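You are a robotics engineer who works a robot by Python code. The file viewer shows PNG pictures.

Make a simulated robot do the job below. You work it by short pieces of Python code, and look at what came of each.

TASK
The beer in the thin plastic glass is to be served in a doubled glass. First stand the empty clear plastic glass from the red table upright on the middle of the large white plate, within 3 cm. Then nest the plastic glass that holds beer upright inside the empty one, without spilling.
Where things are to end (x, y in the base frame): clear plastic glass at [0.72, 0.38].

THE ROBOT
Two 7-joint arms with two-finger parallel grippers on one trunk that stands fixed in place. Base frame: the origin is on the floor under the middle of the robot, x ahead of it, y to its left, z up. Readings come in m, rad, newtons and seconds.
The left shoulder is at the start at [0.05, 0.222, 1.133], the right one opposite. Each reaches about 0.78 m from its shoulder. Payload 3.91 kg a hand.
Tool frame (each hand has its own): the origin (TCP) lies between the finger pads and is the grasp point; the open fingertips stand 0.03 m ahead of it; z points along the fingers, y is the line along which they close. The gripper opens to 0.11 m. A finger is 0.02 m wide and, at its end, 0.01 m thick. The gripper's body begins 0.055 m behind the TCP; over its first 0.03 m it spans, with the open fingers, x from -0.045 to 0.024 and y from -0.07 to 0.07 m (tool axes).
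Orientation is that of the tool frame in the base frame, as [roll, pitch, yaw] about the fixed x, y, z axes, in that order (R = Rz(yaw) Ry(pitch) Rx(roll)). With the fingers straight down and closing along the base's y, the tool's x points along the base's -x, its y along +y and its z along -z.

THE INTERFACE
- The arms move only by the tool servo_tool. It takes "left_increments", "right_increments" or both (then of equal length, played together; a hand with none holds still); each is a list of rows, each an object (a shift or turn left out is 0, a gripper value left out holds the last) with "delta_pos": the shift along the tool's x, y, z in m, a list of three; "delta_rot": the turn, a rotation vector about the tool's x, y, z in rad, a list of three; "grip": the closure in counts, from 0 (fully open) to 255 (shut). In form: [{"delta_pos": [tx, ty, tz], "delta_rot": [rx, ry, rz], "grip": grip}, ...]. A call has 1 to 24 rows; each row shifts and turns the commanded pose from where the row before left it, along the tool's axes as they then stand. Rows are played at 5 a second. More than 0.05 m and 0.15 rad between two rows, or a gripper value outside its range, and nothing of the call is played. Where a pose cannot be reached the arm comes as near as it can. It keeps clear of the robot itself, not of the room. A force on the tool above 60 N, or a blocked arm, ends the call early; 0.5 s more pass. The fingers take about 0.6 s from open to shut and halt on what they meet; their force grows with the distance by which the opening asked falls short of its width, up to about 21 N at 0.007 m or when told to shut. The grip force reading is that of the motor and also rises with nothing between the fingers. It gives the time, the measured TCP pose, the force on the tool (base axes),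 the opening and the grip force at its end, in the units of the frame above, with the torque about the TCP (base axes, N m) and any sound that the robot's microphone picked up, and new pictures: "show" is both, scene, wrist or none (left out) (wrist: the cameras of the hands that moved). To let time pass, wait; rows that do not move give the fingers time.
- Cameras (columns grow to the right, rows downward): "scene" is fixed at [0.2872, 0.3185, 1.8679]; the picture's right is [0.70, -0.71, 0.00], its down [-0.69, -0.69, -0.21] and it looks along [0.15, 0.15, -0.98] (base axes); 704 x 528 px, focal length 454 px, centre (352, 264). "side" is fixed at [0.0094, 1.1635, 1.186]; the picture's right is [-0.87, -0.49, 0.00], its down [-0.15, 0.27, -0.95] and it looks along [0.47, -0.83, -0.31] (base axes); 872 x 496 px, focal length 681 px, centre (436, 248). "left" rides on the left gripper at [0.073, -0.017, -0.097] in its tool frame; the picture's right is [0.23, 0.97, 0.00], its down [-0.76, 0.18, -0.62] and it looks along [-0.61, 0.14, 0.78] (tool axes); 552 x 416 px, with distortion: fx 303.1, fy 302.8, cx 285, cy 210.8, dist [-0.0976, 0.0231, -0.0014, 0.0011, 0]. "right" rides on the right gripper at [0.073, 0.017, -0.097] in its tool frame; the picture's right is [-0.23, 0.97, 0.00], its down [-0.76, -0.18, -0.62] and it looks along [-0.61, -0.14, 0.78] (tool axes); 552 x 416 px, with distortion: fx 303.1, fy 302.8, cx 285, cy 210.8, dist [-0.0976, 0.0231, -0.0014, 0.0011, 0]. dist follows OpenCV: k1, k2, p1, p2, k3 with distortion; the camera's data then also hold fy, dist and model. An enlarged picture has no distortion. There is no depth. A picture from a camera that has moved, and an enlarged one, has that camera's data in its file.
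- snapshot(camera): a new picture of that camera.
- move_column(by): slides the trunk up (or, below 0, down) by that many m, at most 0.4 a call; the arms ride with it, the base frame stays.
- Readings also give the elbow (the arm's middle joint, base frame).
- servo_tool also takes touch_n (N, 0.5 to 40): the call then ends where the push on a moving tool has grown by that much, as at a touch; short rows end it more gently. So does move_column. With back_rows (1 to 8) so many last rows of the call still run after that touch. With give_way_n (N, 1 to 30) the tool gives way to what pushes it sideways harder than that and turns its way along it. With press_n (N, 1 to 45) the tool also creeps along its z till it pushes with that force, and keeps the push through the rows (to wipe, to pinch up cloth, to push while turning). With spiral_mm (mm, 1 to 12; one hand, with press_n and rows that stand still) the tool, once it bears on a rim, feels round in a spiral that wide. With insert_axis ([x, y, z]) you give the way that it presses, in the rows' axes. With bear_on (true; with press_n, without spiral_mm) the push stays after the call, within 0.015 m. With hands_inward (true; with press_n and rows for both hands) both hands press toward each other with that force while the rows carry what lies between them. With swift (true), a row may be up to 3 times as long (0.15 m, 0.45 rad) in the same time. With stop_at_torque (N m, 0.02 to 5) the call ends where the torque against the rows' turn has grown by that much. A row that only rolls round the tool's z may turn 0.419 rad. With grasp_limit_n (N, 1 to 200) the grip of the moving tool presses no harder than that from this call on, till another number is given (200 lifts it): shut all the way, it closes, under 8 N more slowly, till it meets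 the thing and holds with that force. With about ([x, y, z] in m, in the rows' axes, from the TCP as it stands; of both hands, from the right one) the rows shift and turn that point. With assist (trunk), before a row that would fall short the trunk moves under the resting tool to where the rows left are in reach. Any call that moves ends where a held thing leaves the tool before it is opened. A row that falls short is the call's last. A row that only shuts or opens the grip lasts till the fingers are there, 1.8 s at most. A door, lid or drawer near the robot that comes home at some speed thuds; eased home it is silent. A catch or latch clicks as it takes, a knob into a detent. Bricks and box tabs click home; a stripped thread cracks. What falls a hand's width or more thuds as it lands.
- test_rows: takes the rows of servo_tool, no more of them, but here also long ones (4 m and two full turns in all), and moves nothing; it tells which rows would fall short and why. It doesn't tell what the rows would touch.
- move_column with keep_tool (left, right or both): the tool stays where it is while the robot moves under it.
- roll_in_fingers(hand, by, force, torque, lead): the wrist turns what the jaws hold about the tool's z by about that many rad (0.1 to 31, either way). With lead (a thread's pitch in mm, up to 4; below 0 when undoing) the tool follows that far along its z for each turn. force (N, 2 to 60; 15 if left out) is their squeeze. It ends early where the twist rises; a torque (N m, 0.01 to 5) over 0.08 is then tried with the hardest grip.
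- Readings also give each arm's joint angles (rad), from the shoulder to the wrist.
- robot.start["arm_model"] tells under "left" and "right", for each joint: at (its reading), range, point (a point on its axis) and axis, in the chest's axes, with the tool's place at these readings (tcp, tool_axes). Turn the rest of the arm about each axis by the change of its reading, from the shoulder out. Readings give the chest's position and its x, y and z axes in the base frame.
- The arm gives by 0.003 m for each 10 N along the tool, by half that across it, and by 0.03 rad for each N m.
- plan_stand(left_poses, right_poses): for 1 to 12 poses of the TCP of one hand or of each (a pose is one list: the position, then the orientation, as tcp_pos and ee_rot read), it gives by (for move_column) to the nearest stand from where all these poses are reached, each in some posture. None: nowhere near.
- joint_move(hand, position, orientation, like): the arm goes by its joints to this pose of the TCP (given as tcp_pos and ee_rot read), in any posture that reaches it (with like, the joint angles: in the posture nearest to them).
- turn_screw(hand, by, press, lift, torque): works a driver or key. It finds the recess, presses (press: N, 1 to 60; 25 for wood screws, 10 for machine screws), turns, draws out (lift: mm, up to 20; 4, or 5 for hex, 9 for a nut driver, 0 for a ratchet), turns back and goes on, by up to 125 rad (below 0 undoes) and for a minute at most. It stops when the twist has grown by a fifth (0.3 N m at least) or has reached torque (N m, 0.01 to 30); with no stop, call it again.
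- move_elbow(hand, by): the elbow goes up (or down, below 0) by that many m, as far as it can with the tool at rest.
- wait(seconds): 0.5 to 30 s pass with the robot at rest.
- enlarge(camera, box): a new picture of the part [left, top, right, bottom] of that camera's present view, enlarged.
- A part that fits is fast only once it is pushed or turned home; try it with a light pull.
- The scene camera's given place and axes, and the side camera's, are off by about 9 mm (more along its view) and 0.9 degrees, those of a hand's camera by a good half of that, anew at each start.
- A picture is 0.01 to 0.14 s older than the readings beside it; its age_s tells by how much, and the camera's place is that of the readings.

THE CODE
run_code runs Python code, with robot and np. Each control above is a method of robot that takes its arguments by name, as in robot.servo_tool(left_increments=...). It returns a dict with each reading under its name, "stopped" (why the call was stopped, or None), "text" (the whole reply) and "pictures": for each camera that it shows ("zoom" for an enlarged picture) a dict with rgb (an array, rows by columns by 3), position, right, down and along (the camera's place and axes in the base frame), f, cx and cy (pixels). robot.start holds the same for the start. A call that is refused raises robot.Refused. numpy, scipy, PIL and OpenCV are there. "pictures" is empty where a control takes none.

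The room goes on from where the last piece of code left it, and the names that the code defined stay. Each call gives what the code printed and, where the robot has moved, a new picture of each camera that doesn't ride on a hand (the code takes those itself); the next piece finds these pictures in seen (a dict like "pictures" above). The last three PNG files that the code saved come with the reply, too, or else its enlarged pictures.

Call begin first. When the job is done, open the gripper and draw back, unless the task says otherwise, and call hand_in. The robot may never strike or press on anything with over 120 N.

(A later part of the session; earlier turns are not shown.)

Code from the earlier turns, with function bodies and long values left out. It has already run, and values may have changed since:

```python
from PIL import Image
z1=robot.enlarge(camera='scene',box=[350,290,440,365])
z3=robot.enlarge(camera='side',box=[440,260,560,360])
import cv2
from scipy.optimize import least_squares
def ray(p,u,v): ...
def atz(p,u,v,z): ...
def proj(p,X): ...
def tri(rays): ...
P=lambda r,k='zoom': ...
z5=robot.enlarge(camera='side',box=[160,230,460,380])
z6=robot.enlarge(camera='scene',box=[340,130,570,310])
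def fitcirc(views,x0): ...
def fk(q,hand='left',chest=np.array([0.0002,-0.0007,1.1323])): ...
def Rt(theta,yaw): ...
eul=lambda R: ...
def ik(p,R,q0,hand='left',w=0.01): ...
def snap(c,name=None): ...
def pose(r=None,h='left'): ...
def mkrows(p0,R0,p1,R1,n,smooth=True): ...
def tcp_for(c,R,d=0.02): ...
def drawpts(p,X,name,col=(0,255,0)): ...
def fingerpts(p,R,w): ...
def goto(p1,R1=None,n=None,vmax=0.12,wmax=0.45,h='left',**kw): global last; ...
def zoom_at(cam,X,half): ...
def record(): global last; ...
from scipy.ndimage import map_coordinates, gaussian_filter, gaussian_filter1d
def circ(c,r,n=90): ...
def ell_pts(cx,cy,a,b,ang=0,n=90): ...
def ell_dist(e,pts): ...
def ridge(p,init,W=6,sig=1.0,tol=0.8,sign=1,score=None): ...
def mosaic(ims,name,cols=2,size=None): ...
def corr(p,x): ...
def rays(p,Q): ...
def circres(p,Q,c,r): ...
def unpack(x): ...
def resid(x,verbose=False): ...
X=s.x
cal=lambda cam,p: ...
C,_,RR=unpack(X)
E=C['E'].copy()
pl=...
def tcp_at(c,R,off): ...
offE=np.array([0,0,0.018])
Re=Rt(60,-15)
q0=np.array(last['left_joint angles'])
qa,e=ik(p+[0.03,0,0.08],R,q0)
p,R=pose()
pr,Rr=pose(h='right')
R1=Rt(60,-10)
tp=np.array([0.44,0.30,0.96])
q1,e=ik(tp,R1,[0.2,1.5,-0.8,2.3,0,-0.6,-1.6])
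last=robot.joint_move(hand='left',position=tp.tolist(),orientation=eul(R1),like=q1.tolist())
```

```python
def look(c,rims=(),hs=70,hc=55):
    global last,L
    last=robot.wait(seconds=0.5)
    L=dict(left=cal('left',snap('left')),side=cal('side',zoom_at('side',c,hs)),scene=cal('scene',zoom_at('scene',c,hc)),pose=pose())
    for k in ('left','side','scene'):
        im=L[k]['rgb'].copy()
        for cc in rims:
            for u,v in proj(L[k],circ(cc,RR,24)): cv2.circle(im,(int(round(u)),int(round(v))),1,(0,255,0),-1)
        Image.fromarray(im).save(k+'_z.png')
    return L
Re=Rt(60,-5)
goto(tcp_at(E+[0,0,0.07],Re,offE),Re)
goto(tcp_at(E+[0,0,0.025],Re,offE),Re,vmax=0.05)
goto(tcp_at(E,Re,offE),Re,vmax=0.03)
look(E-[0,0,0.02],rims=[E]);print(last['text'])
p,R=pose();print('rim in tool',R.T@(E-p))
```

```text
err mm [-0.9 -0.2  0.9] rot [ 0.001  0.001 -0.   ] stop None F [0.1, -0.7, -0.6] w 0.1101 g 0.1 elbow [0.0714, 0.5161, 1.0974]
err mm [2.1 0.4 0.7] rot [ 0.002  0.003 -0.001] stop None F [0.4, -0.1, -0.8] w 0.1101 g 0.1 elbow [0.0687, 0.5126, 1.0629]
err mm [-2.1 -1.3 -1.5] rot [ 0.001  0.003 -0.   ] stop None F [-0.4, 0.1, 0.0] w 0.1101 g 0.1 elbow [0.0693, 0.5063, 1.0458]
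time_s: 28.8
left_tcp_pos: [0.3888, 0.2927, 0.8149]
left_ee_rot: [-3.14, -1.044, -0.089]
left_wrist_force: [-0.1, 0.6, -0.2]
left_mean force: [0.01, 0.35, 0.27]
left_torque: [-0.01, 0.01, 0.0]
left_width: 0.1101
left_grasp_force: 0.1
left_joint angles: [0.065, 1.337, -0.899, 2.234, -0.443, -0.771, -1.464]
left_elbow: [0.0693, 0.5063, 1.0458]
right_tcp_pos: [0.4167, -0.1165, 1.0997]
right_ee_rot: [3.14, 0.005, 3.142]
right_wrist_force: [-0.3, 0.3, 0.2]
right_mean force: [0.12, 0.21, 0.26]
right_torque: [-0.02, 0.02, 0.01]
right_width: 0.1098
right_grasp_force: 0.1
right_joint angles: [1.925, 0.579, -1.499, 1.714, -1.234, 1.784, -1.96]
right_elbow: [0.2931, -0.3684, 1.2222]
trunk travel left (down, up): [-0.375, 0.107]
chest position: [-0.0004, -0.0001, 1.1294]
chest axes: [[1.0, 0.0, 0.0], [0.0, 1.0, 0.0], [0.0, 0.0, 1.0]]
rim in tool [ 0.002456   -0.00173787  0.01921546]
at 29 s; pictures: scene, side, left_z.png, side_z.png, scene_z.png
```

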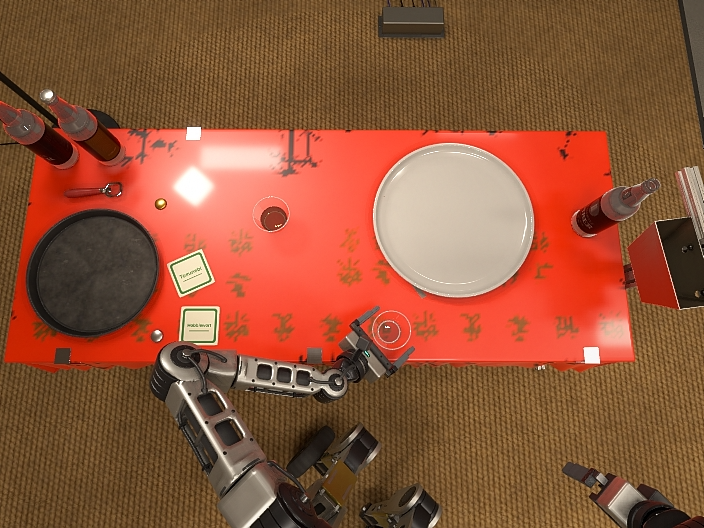

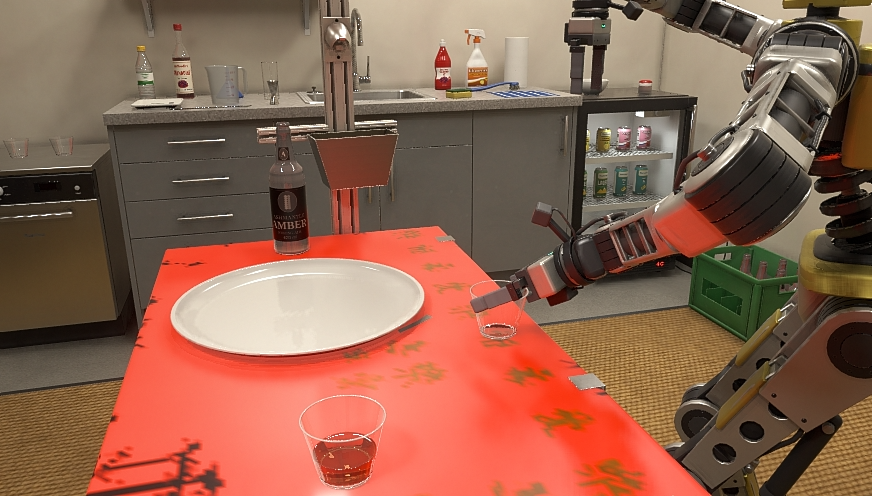

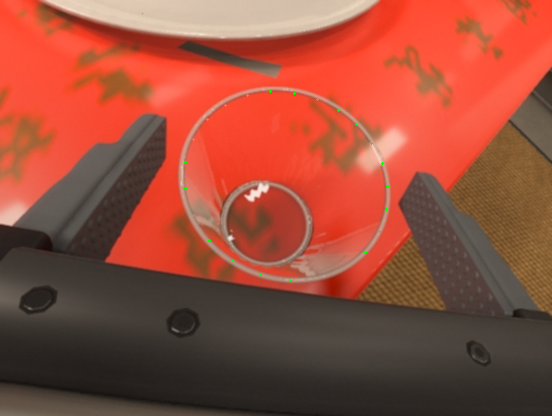

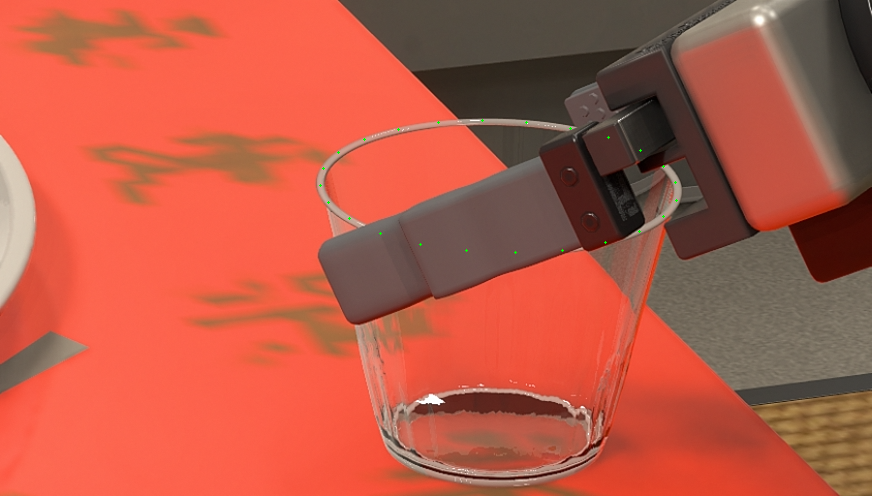

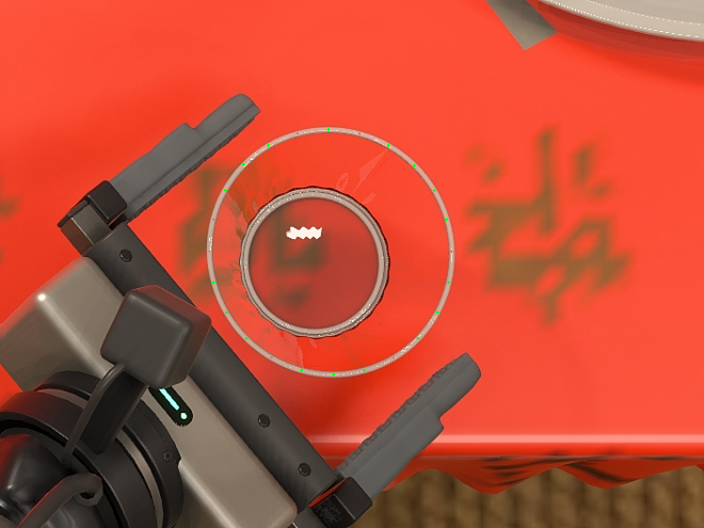

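```python
goto(tcp_at(E,Re,offE),Re,n=4)
last=robot.wait(seconds=0.5);p,R=pose();print('rim in tool',R.T@(E-p))
last=robot.servo_tool(left_increments=[{'grip':15},{'grip':30},{}],grasp_limit_n=3);print(last['left_width'],last['left_grasp_force'])
p,R=pose();print('rim in tool',R.T@(E-p))
if abs((R.T@(E-p))[1])<0.0015:
    last=robot.servo_tool(left_increments=[{'grip':255},{},{},{}],grasp_limit_n=3);print(last['text'])
look(E-[0,0,0.02],rims=[E]);print(last['left_width'],last['left_grasp_force'],last['left_mean force'])
```

```text
err mm [-0.1  1.7  1.2] rot [-0.002 -0.003  0.005] stop None F [-1.1, 1.0, 0.0] w 0.1101 g 0.0 elbow [0.0686, 0.5081, 1.0474]
rim in tool [-0.00100644  0.00168232  0.0188245 ]
0.0969 0.0
rim in tool [-0.00100644  0.00168232  0.0188245 ]
0.0969 0.0 [0.02, -0.13, 0.21]
at 32 s; pictures: scene, side, left_z.png, side_z.png, scene_z.png
```

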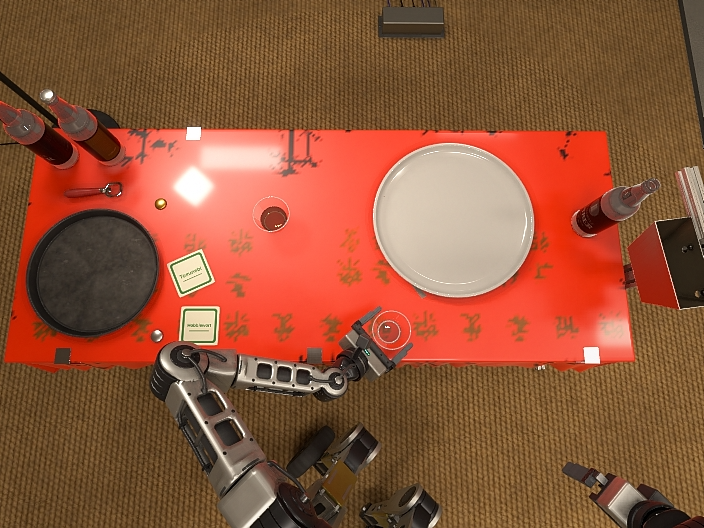

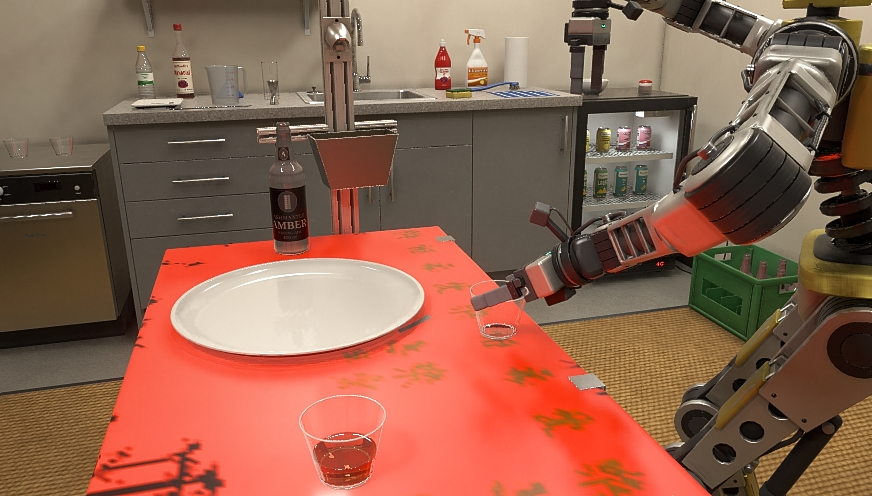

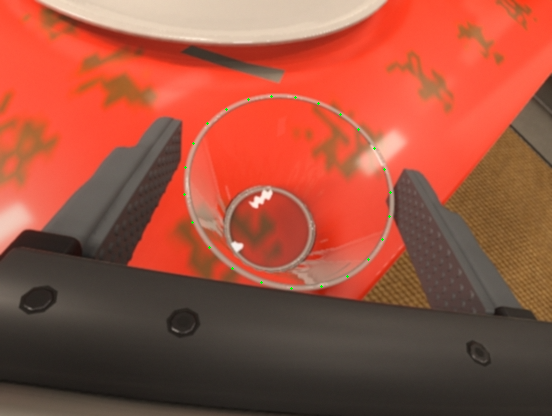

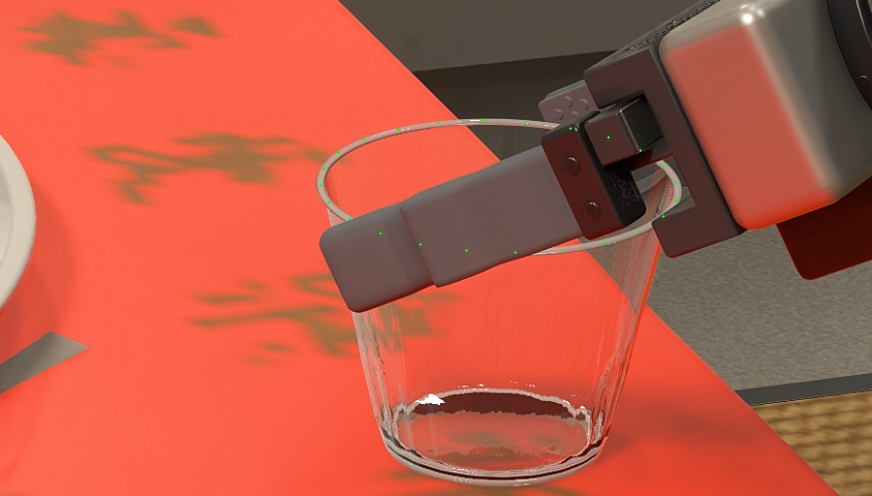

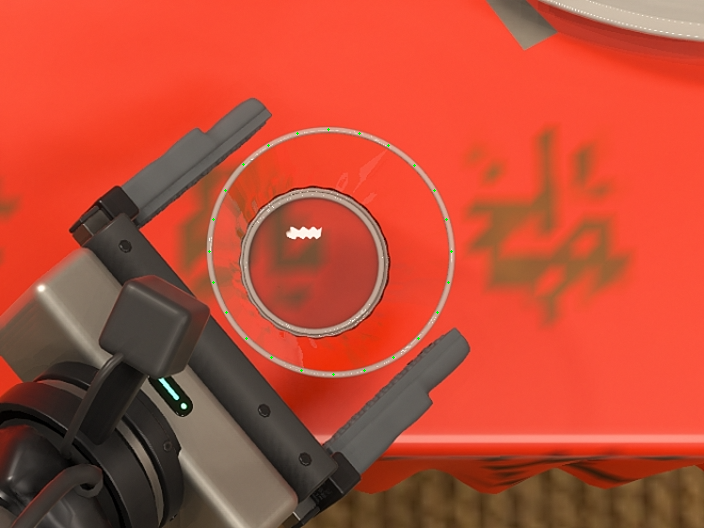

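```python
last=robot.servo_tool(left_increments=[{'delta_pos':[0,0.001,0]},{},{}]);p,R=pose();print('rim in tool',R.T@(E-p))
last=robot.servo_tool(left_increments=[{'grip':255},{},{},{}],grasp_limit_n=3);print(last['text'])
look(E-[0,0,0.02],rims=[E]);print(last['left_width'],last['left_grasp_force'],last['left_mean force'])
```

```text
rim in tool [ 0.00002039 -0.00055012  0.01859679]
time_s: 34.5
left_tcp_pos: [0.3908, 0.2934, 0.8165]
left_ee_rot: [3.138, -1.05, -0.081]
left_wrist_force: [0.1, -0.8, -0.6]
left_mean force: [-0.13, 0.2, 0.06]
left_torque: [0.03, 0.01, -0.02]
left_width: 0.0867
left_grasp_force: 2.4
left_joint angles: [0.066, 1.337, -0.895, 2.231, -0.443, -0.771, -1.459]
left_elbow: [0.0696, 0.5085, 1.0494]
right_tcp_pos: [0.4167, -0.1165, 1.0997]
right_ee_rot: [3.14, 0.005, 3.142]
right_wrist_force: [-1.6, -0.5, 0.2]
right_mean force: [-0.27, -0.19, 0.0]
right_torque: [-0.01, -0.01, -0.02]
right_width: 0.1098
right_grasp_force: 0.1
right_joint angles: [1.925, 0.579, -1.499, 1.714, -1.234, 1.784, -1.96]
right_elbow: [0.2931, -0.3684, 1.2222]
left joints allow a turn about the tool's z of: [1.571, -5.585]
trunk travel left (down, up): [-0.375, 0.107]
chest position: [-0.0004, -0.0001, 1.1294]
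chest axes: [[1.0, 0.0, 0.0], [0.0, 1.0, 0.0], [0.0, 0.0, 1.0]]
0.0867 2.5 [0.31, -0.47, 0.13]
at 35 s; pictures: scene, side, left_z.png, side_z.png, scene_z.png
```

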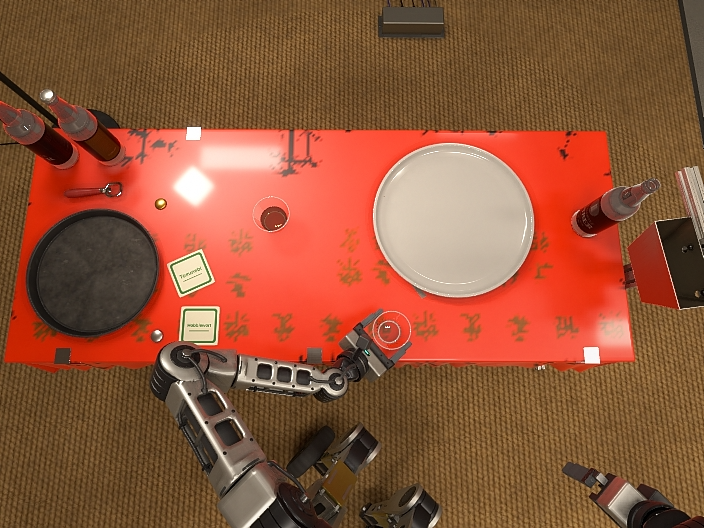

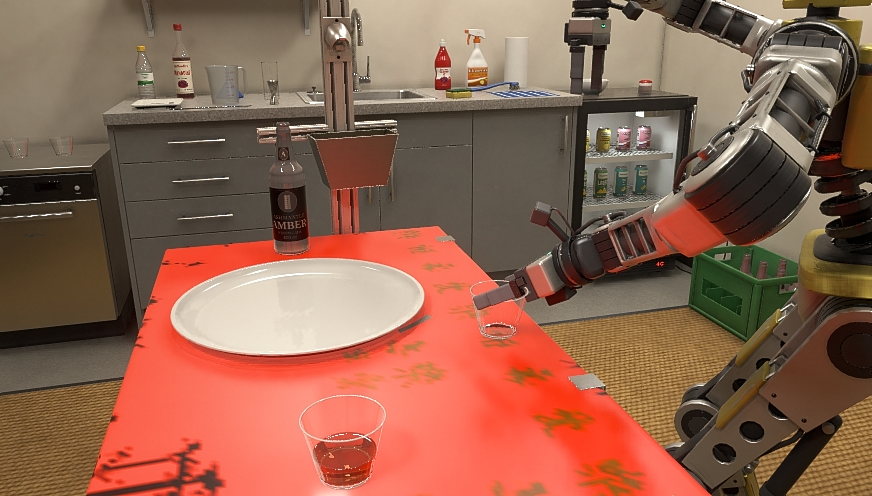

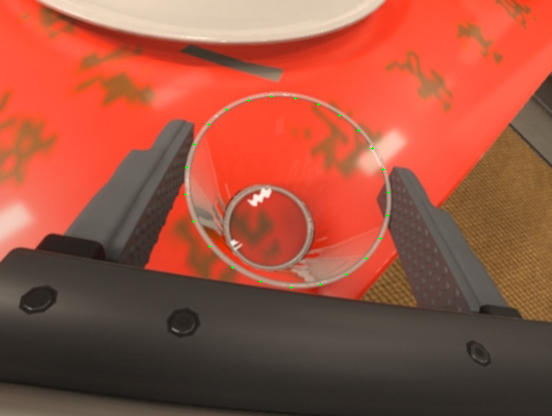

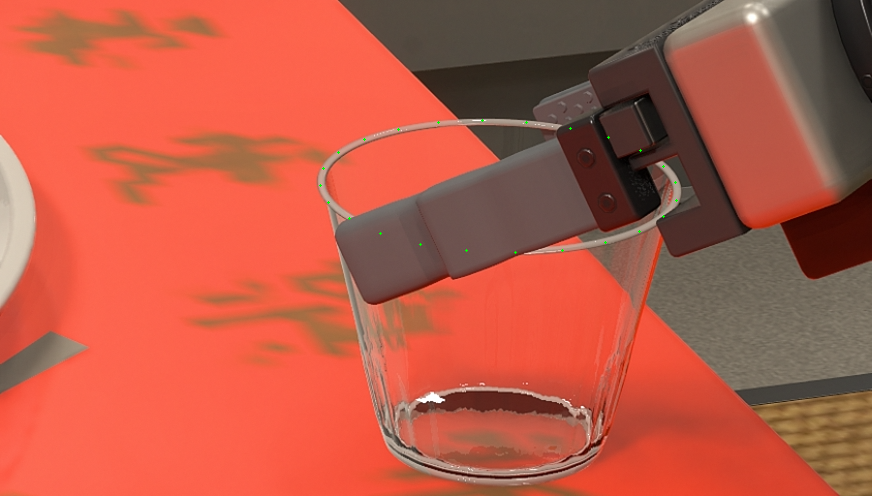

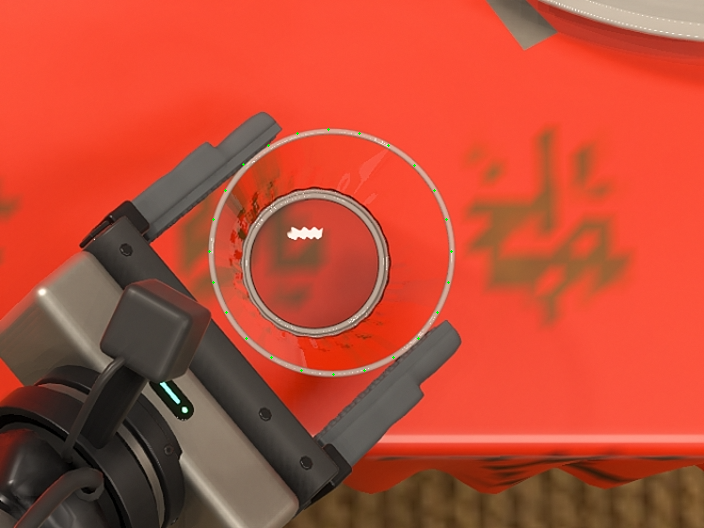

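```python
pg,Rg=pose();offHeld=Rg.T@(E-pg);upHeld=Rg.T@np.array([0,0,1.]);ref=L
goto(pg+[0,0,0.025],Rg,vmax=0.025)
goto(pg+[0,0,0.065],Rg,vmax=0.05)
p,R=pose();c=p+R@offHeld
look(c-[0,0,0.02],rims=[c]);print(last['left_width'],last['left_grasp_force'],last['left_mean force'])
```

```text
err mm [-0.1 -0.2  1. ] rot [0. 0. 0.] stop stopped in row 8 (left hand): the held thing left the tool; the commanded pose is now the measured one F [0.5, 0.4, -0.2] w 0.0697 g 0.0 elbow [0.0725, 0.5101, 1.0643]
err mm [1.3 0.  0.5] rot [0.    0.005 0.003] stop None F [-0.5, 0.2, 0.0] w 0.0422 g 0.1 elbow [0.067, 0.516, 1.0925]
0.0333 0.0 [0.17, -0.04, 0.1]
at 41 s; pictures: scene, side, left_z.png, side_z.png, scene_z.png
```

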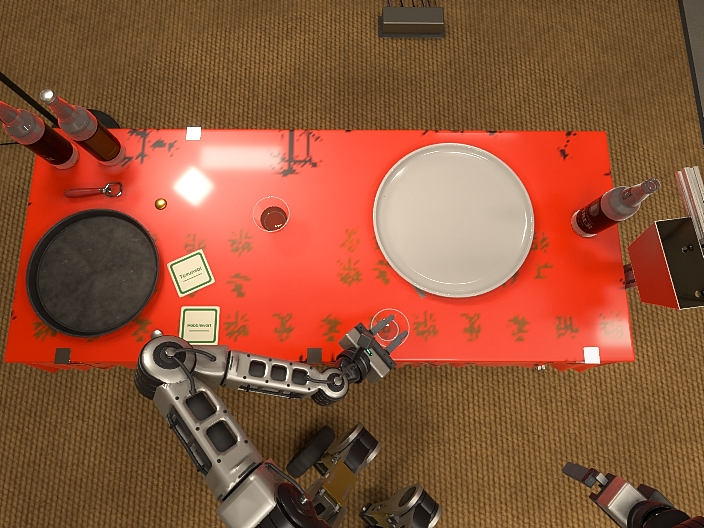

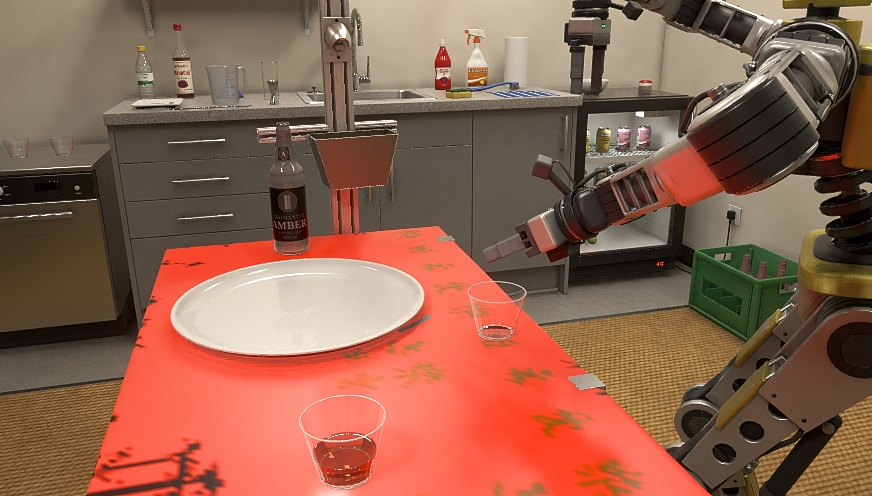

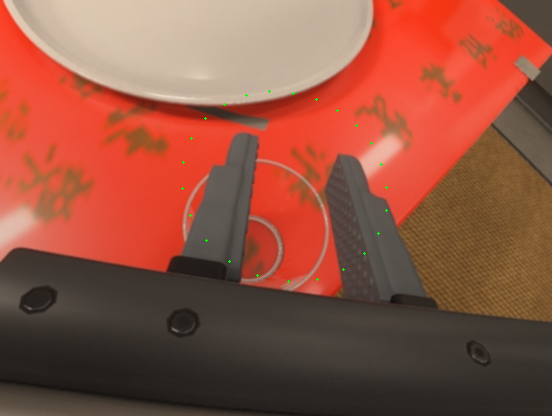

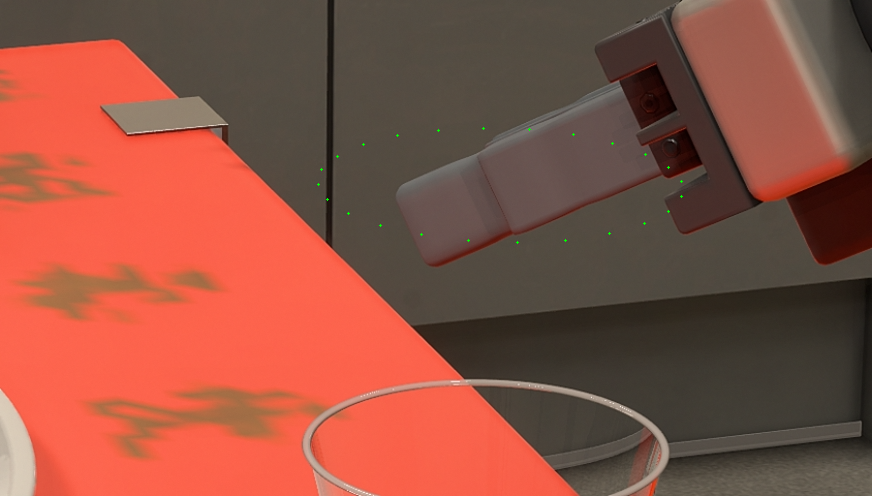

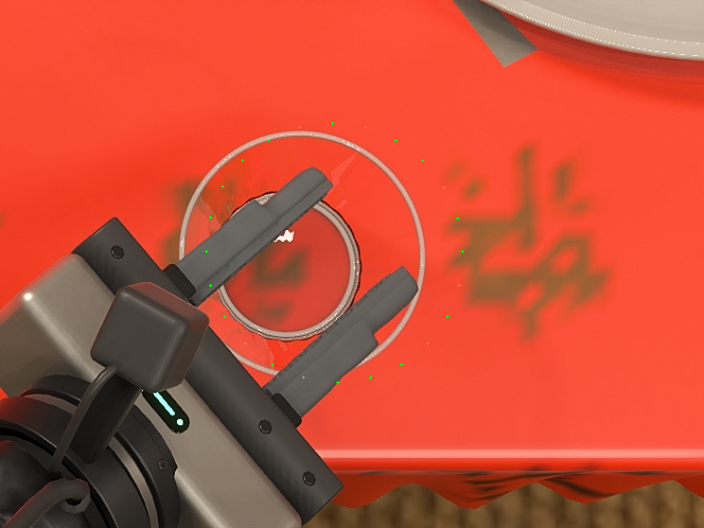

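```python
print(last['text'])
last=robot.servo_tool(left_increments=[{'grip':0},{},{}]);print(last['left_width'],last['time_s'])
def fitrim(L,c0,cams=('left','side','scene'),W=None,tilt=False,freer=False):
    data=[]
    for k in cams:
        p=L[k];init=proj(p,circ(c0,RR))
        try:
            Q,el=ridge(p,init,W=(W or {}).get(k,8 if k=='left' else 20),sig=1.0 if k=='left' else 2,tol=0.8 if k=='left' else 1.2)
            data.append((k,p,Q))
        except Exception as e: print(k,'fail',e)
    def res(x):
        return np.concatenate([circres(p,Q,x[:3],x[3] if freer else RR)*1000 for k,p,Q in data])
    s=least_squares(res,np.r_[c0,RR],x_scale=0.001,loss='soft_l1',f_scale=0.5)
    print('rim',s.x.round(4),[(k,len(Q),np.sqrt(((circres(p,Q,s.x[:3],s.x[3] if freer else RR)*1000)**2).mean()).round(2)) for k,p,Q in data])
    return s.x[:3]
look(E-[0,0,0.02],rims=[E])
E1=fitrim(L,E+[0.002,0.003,0],cams=('side','scene'));print(E1-E)
```

```text
time_s: 40.5
left_tcp_pos: [0.3916, 0.293, 0.8812]
left_ee_rot: [3.138, -1.047, -0.078]
left_wrist_force: [0.4, 0.2, 0.2]
left_mean force: [0.17, -0.04, 0.1]
left_torque: [0.0, -0.03, 0.02]
left_width: 0.0333
left_grasp_force: 0.0
left_joint angles: [0.145, 1.494, -0.834, 2.402, -0.22, -0.817, -1.522]
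left_elbow: [0.0711, 0.5195, 1.0922]
right_tcp_pos: [0.4167, -0.1165, 1.0996]
right_ee_rot: [3.14, 0.005, 3.142]
right_wrist_force: [0.1, 0.1, 0.1]
right_mean force: [0.27, 0.17, -0.32]
right_torque: [-0.02, 0.02, -0.01]
right_width: 0.1098
right_grasp_force: 0.1
right_joint angles: [1.925, 0.579, -1.499, 1.714, -1.234, 1.784, -1.96]
right_elbow: [0.2931, -0.3684, 1.2222]
trunk travel left (down, up): [-0.372, 0.111]
chest position: [-0.0004, -0.0001, 1.1294]
chest axes: [[1.0, 0.0, 0.0], [0.0, 1.0, 0.0], [0.0, 0.0, 1.0]]
0.1099 43.6
rim [0.4076 0.2986 0.8074 0.0434] [('side', 90, np.float64(0.16)), ('scene', 84, np.float64(0.07))]
[0.00089867 0.00571069 0.00000056]
at 44 s; pictures: scene, side, left_z.png, side_z.png, scene_z.png
```

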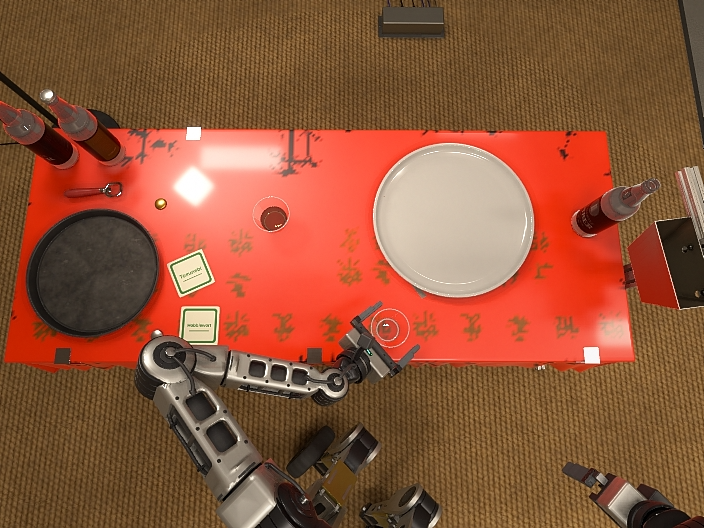

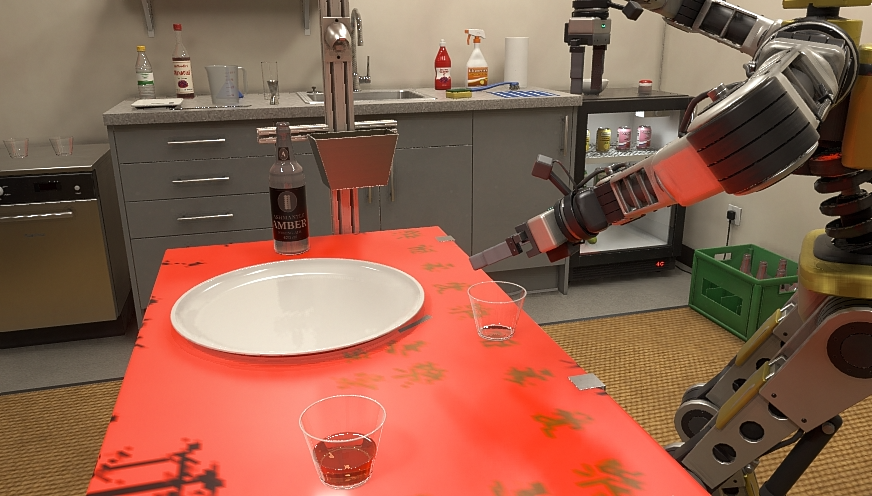

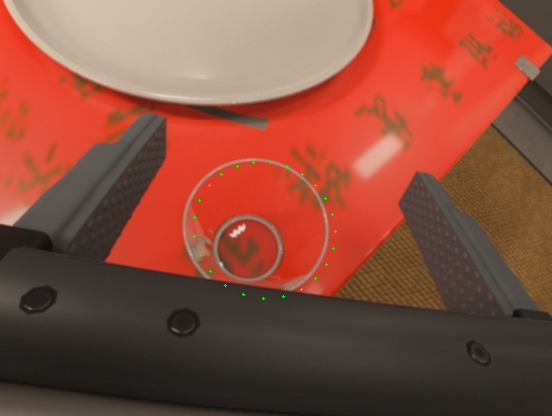

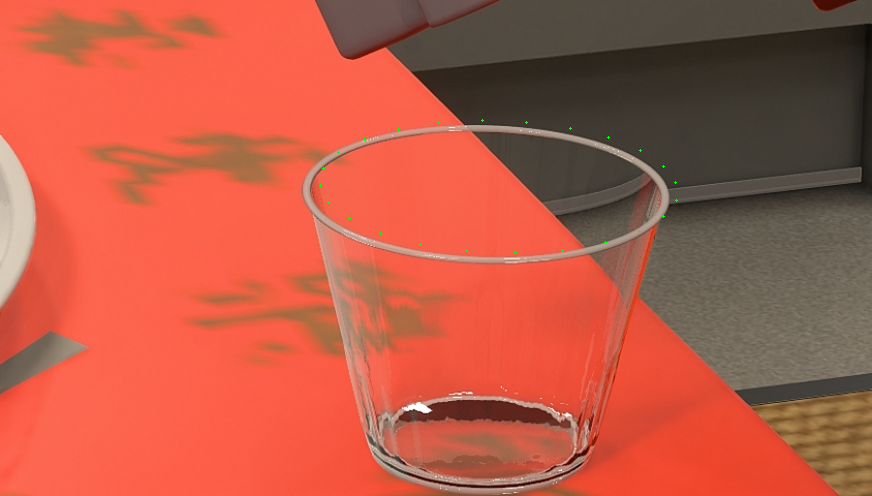

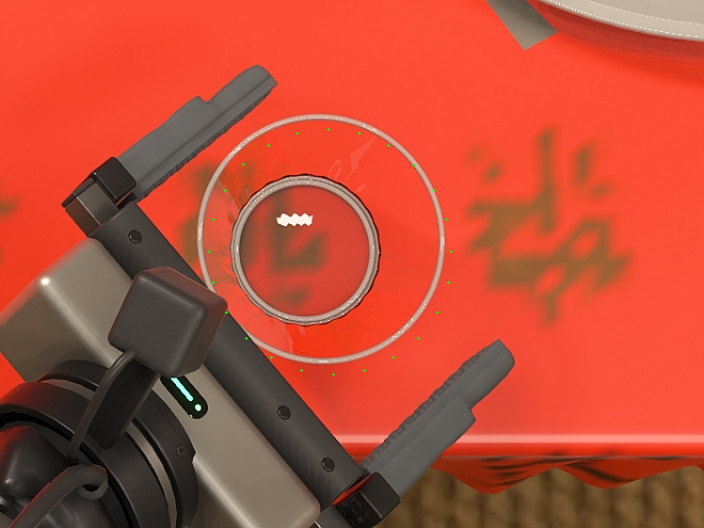

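```python
def rimshape(p,c,R,W=12):
    im=p['rgb'].astype(float);g=(im[...,2]+im[...,1])/2;sig=2 if p['f']>1000 else 1;g=gaussian_filter(g,sig)-gaussian_filter(g,sig*2.5)
    yv=R[:,1].copy();yv[2]=0;yv/=np.linalg.norm(yv);fv=np.array([-yv[1],yv[0],0]);out=[]
    for a in np.radians(np.arange(0,360,15)):
        rr=np.arange(0.039,0.048,0.00005);Xs=c+rr[:,None]*(np.cos(a)*yv+np.sin(a)*fv);uv=proj(p,Xs)
        out.append(rr[map_coordinates(g,[uv[:,1],uv[:,0]],order=3).argmax()])
    out=np.array(out)*1000;return out
o=rimshape(ref['scene'],E,Rg);print(o.round(1));print((o[:12]+o[12:]).round(1))
o=rimshape(L['scene'],E1,Rg);print((o[:12]+o[12:]).round(1))
Image.fromarray(cv2.resize(ref['scene']['rgb'][90:420,180:490],None,fx=3,fy=3,interpolation=cv2.INTER_CUBIC)).save('a.png')
Image.fromarray(cv2.resize(ref['left']['rgb'][70:310,140:440],None,fx=3,fy=3,interpolation=cv2.INTER_CUBIC)).save('b.png')
Image.fromarray(zoom_at('side',E1-[0,0,0.035],45)['rgb']).save('c.png')
```

```text
[43.  43.1 43.3 43.5 43.6 43.7 43.7 43.5 43.3 43.  42.7 42.5 42.3 42.4 42.6 42.7 43.  43.2 43.3 43.3 43.3 43.2 43.1 43. ]
[85.2 85.5 85.8 86.1 86.6 86.8 87.  86.8 86.5 86.2 85.8 85.5]
[86.8 86.9 87.  86.8 86.9 86.6 85.  86.7 86.9 86.9 86.9 86.8]
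at 44 s; pictures: a.png, b.png, c.png
```

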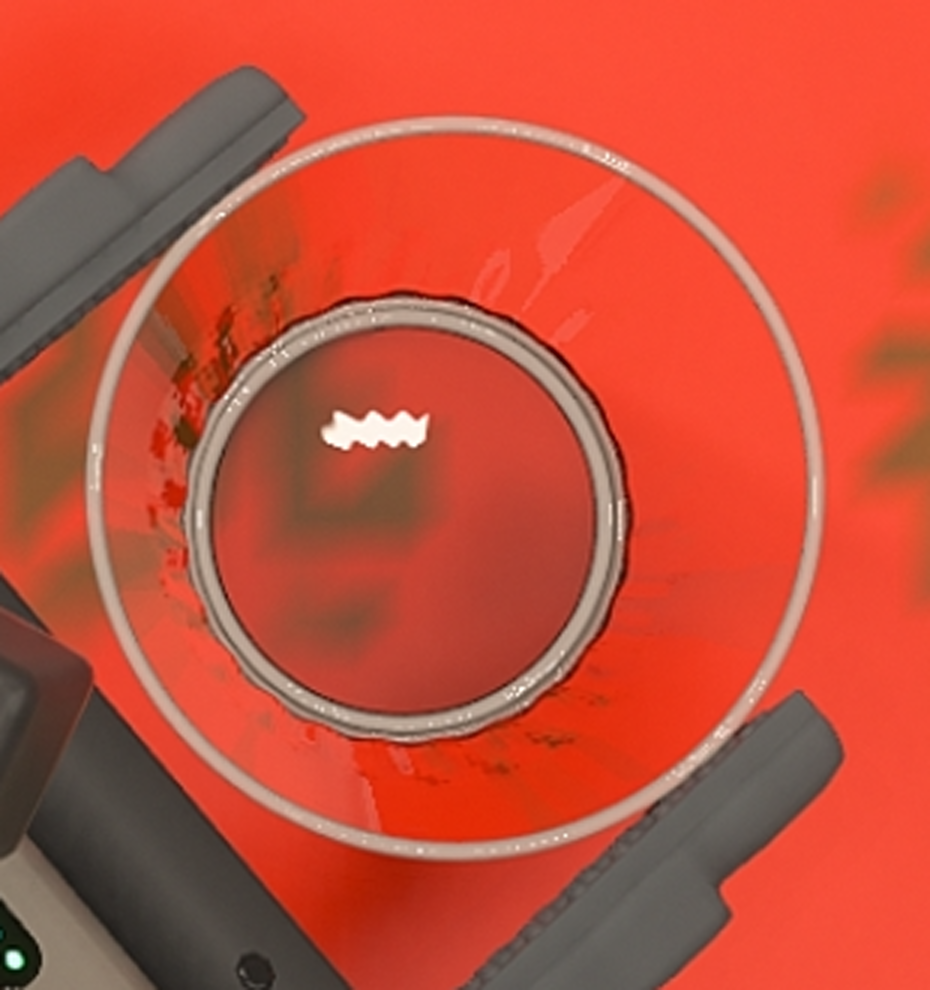

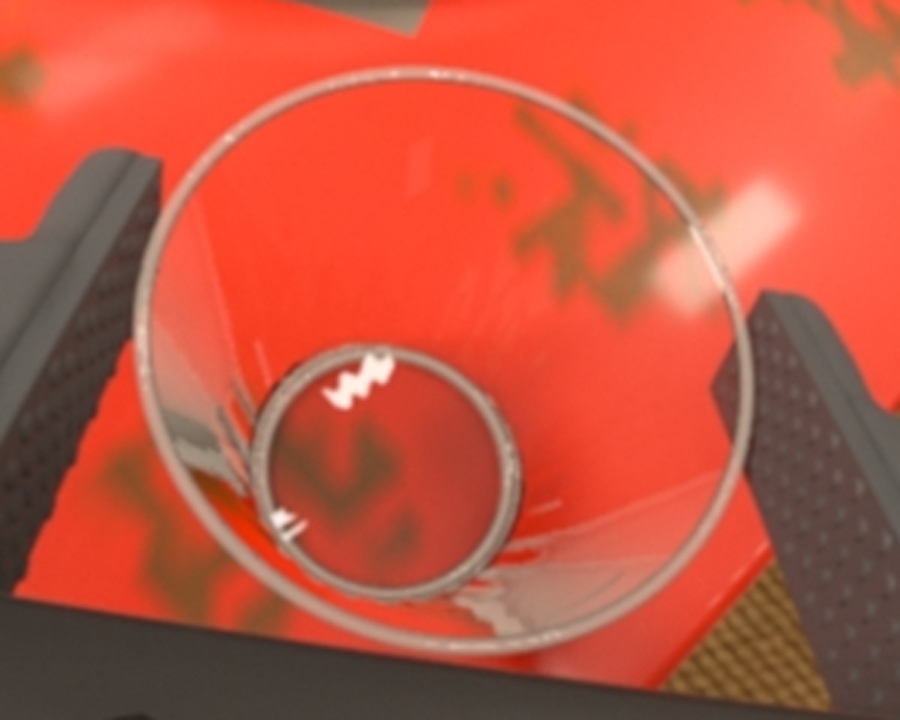

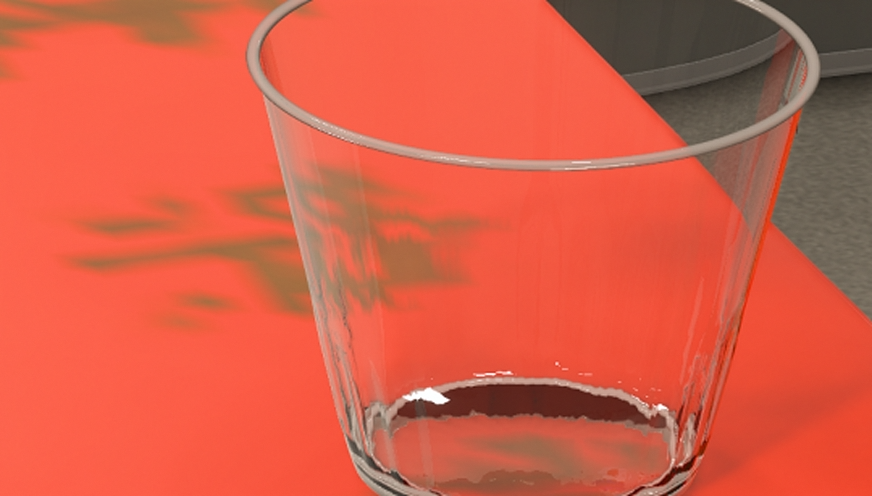

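```python
def settle(target,R1,tol=0.0008,gain=0.5,tries=4):
    global last
    for i in range(tries):
        p,R=pose();e=np.array(target)-p
        if np.linalg.norm(e)<tol:break
        last=robot.servo_tool(left_increments=[{'delta_pos':(R.T@e*gain).tolist()},{},{}])
    p,R=pose();print('settled err',((p-target)*1000).round(1))
def shift(d,n=3,**kw):
    global last
    p,R=pose();last=robot.servo_tool(left_increments=[{'delta_pos':(R.T@np.array(d,float)/n).tolist()} for _ in range(n)]+[{}],**kw)
    print('t',last['time_s'],'p',last['left_tcp_pos'],'w',last['left_width'],'g',last['left_grasp_force'],'stop',last['stopped'],'F',last['left_wrist_force'])
E=E1.copy();offE=np.array([0.001,0,0.011]);Re=Rt(60,-5)
goto(tcp_at(E+[0,0,0.035],Re,offE),Re,vmax=0.05)
goto(tcp_at(E,Re,offE),Re,vmax=0.03);settle(tcp_at(E,Re,offE),Re)
last=robot.servo_tool(left_increments=[{'grip':15},{'grip':30},{}],grasp_limit_n=4)
last=robot.servo_tool(left_increments=[{'grip':72},{},{},{}],grasp_limit_n=4);print(last['left_width'],last['left_grasp_force'])
look(E-[0,0,0.03]);c=fitrim(L,E);p,R=pose();print('in tool',(R.T@(c-p)).round(4),last['left_width'],last['left_grasp_force'])
o=rimshape(L['scene'],c,R);print((o[:12]+o[12:]).round(1));La=L
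shift([0,0,0.003])
look(E-[0,0,0.03]);c=fitrim(L,c+[0,0,0.0015]);p,R=pose();print('in tool',(R.T@(c-p)).round(4),last['left_width'],last['left_grasp_force'])
mosaic([La['side']['rgb'],L['side']['rgb']],'side_z.png')
```

```text
err mm [ 0.6 -0.3  0.1] rot [-0.002  0.    -0.002] stop None F [-0.1, 0.0, -0.4] w 0.1099 g 0.1 elbow [0.0695, 0.5145, 1.071]
err mm [0.2 0.  0.7] rot [ 0.005 -0.004 -0.002] stop None F [0.4, 0.0, 0.2] w 0.1099 g 0.0 elbow [0.0681, 0.5095, 1.0432]
settled err [0.2 0.  0.7]
0.0863 3.1
rim [0.4081 0.2983 0.8073 0.0434] [('left', 72, np.float64(0.76)), ('side', 53, np.float64(0.53)), ('scene', 85, np.float64(0.69))]
in tool [0.0005 0.0003 0.0117] 0.0863 3.6
[84.9 85.1 85.5 85.9 86.5 86.3 85.8 86.7 86.4 85.9 85.4 85. ]
t 52.9 p [0.3986, 0.3006, 0.8143] w 0.0863 g 3.1 stop None F [-0.7, 0.4, 0.3]
rim [0.4085 0.2983 0.8102 0.0434] [('left', 72, np.float64(0.42)), ('side', 53, np.float64(0.44)), ('scene', 85, np.float64(0.68))]
in tool [0.0012 0.0014 0.0108] 0.0863 2.9
at 53 s; pictures: scene, side, left_z.png, scene_z.png, side_z.png
```

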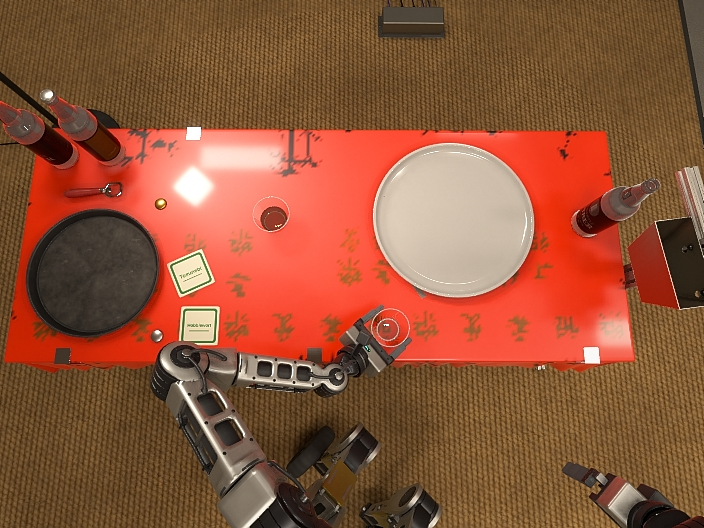

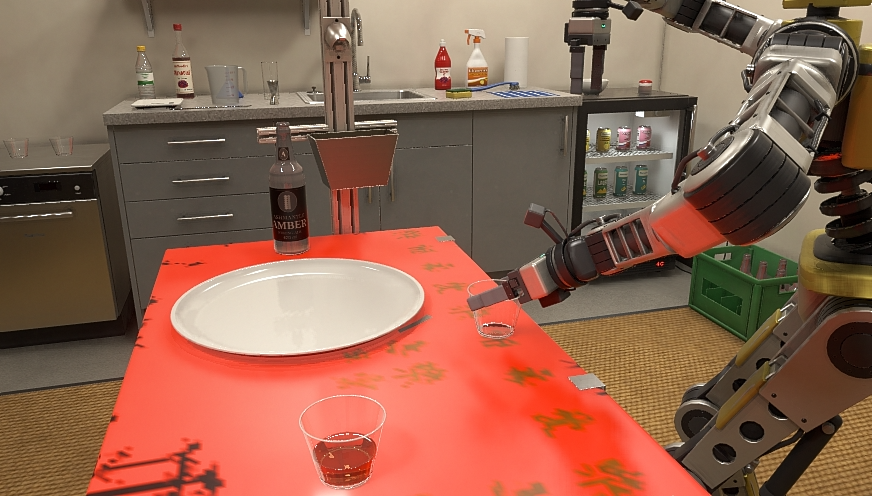

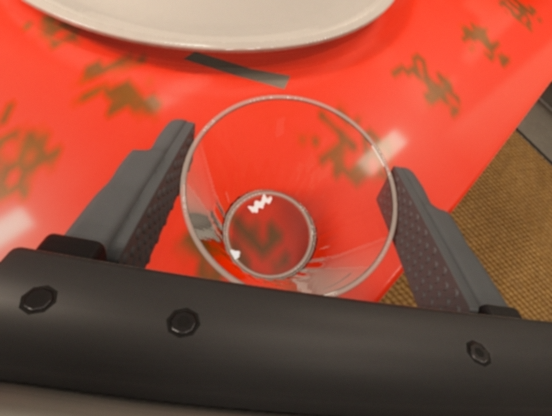

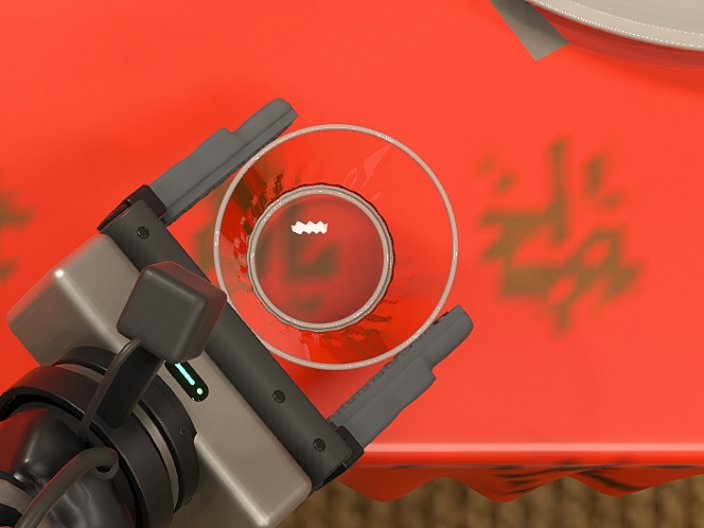

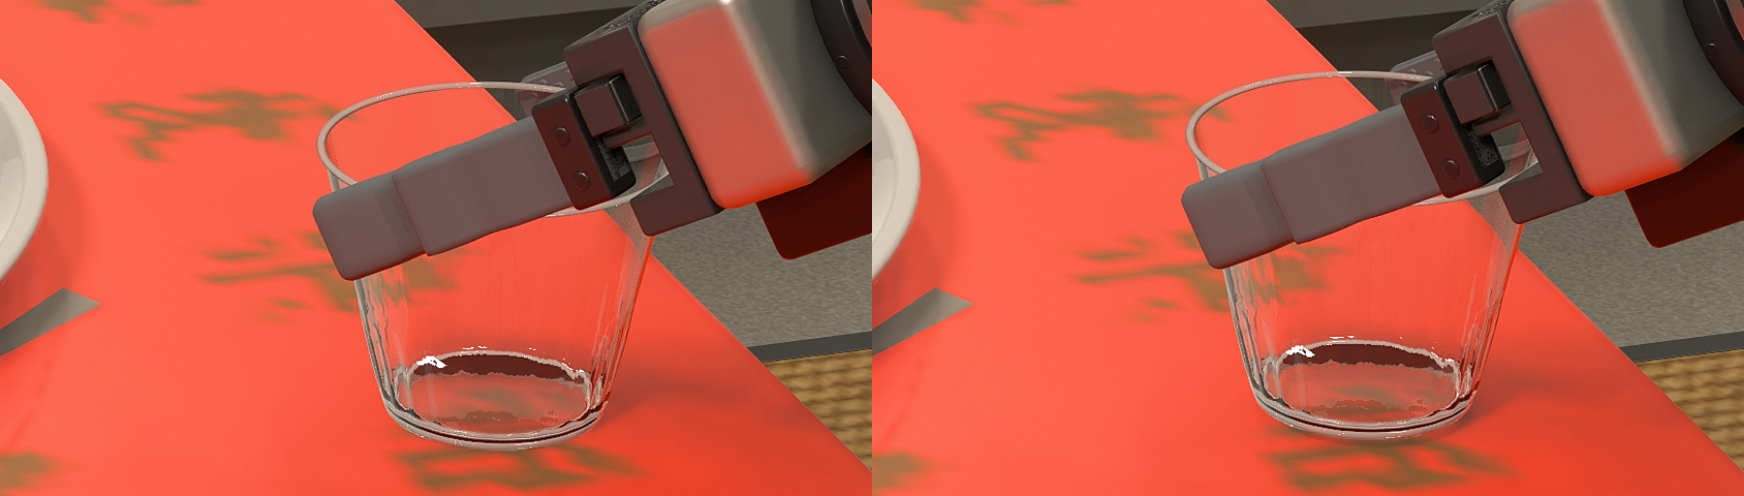

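```python
def inhand(pic,Rtool,ptool,c0,up=None,r=None):
    # rim centre in the tool frame from the hand camera alone
    Q,el=ridge(pic,proj(pic,circ(c0,RR)),W=8,tol=1.0)
    return np.round([*el[0],*el[1]],2)
def chk():
    global last,c
    p,R=pose();pic=cal('left',snap('left'));c=p+R@offHeld
    print('  t',last['time_s'],'ellipse',inhand(pic,R,p,c),'w',last['left_width'],'g',last['left_grasp_force']);return pic
p,R=pose();offHeld=R.T@(c-p)
print(inhand(La['left'],0,0,E));chk()
for i in range(2):
    last=robot.wait(seconds=2);chk()
shift([0,0,0.004]);chk()
last=robot.wait(seconds=2);chk()
look(E-[0,0,0.03]);c=fitrim(L,c);p,R=pose();print('in tool',(R.T@(c-p)).round(4))
```

```text
[288.52 197.91 197.27 218.28]
  t 53.4 ellipse [288.54 197.9  197.29 218.26] w 0.0863 g 2.9
  t 55.4 ellipse [288.54 197.91 197.27 218.27] w 0.0863 g 3.2
  t 57.4 ellipse [288.53 197.9  197.28 218.26] w 0.0863 g 3.2
t 58.3 p [0.3973, 0.3004, 0.8196] w 0.0863 g 3.6 stop None F [-0.4, 0.1, 0.1]
  t 58.3 ellipse [288.54 197.9  197.3  218.27] w 0.0863 g 3.6
  t 60.3 ellipse [288.54 197.88 197.26 218.26] w 0.0863 g 3.3
rim [0.4077 0.2972 0.8143 0.0434] [('left', 73, np.float64(0.67)), ('side', 51, np.float64(0.4)), ('scene', 84, np.float64(0.86))]
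in tool [0.001  0.0023 0.0119]
at 61 s; pictures: scene, side, left_z.png, side_z.png, scene_z.png
```

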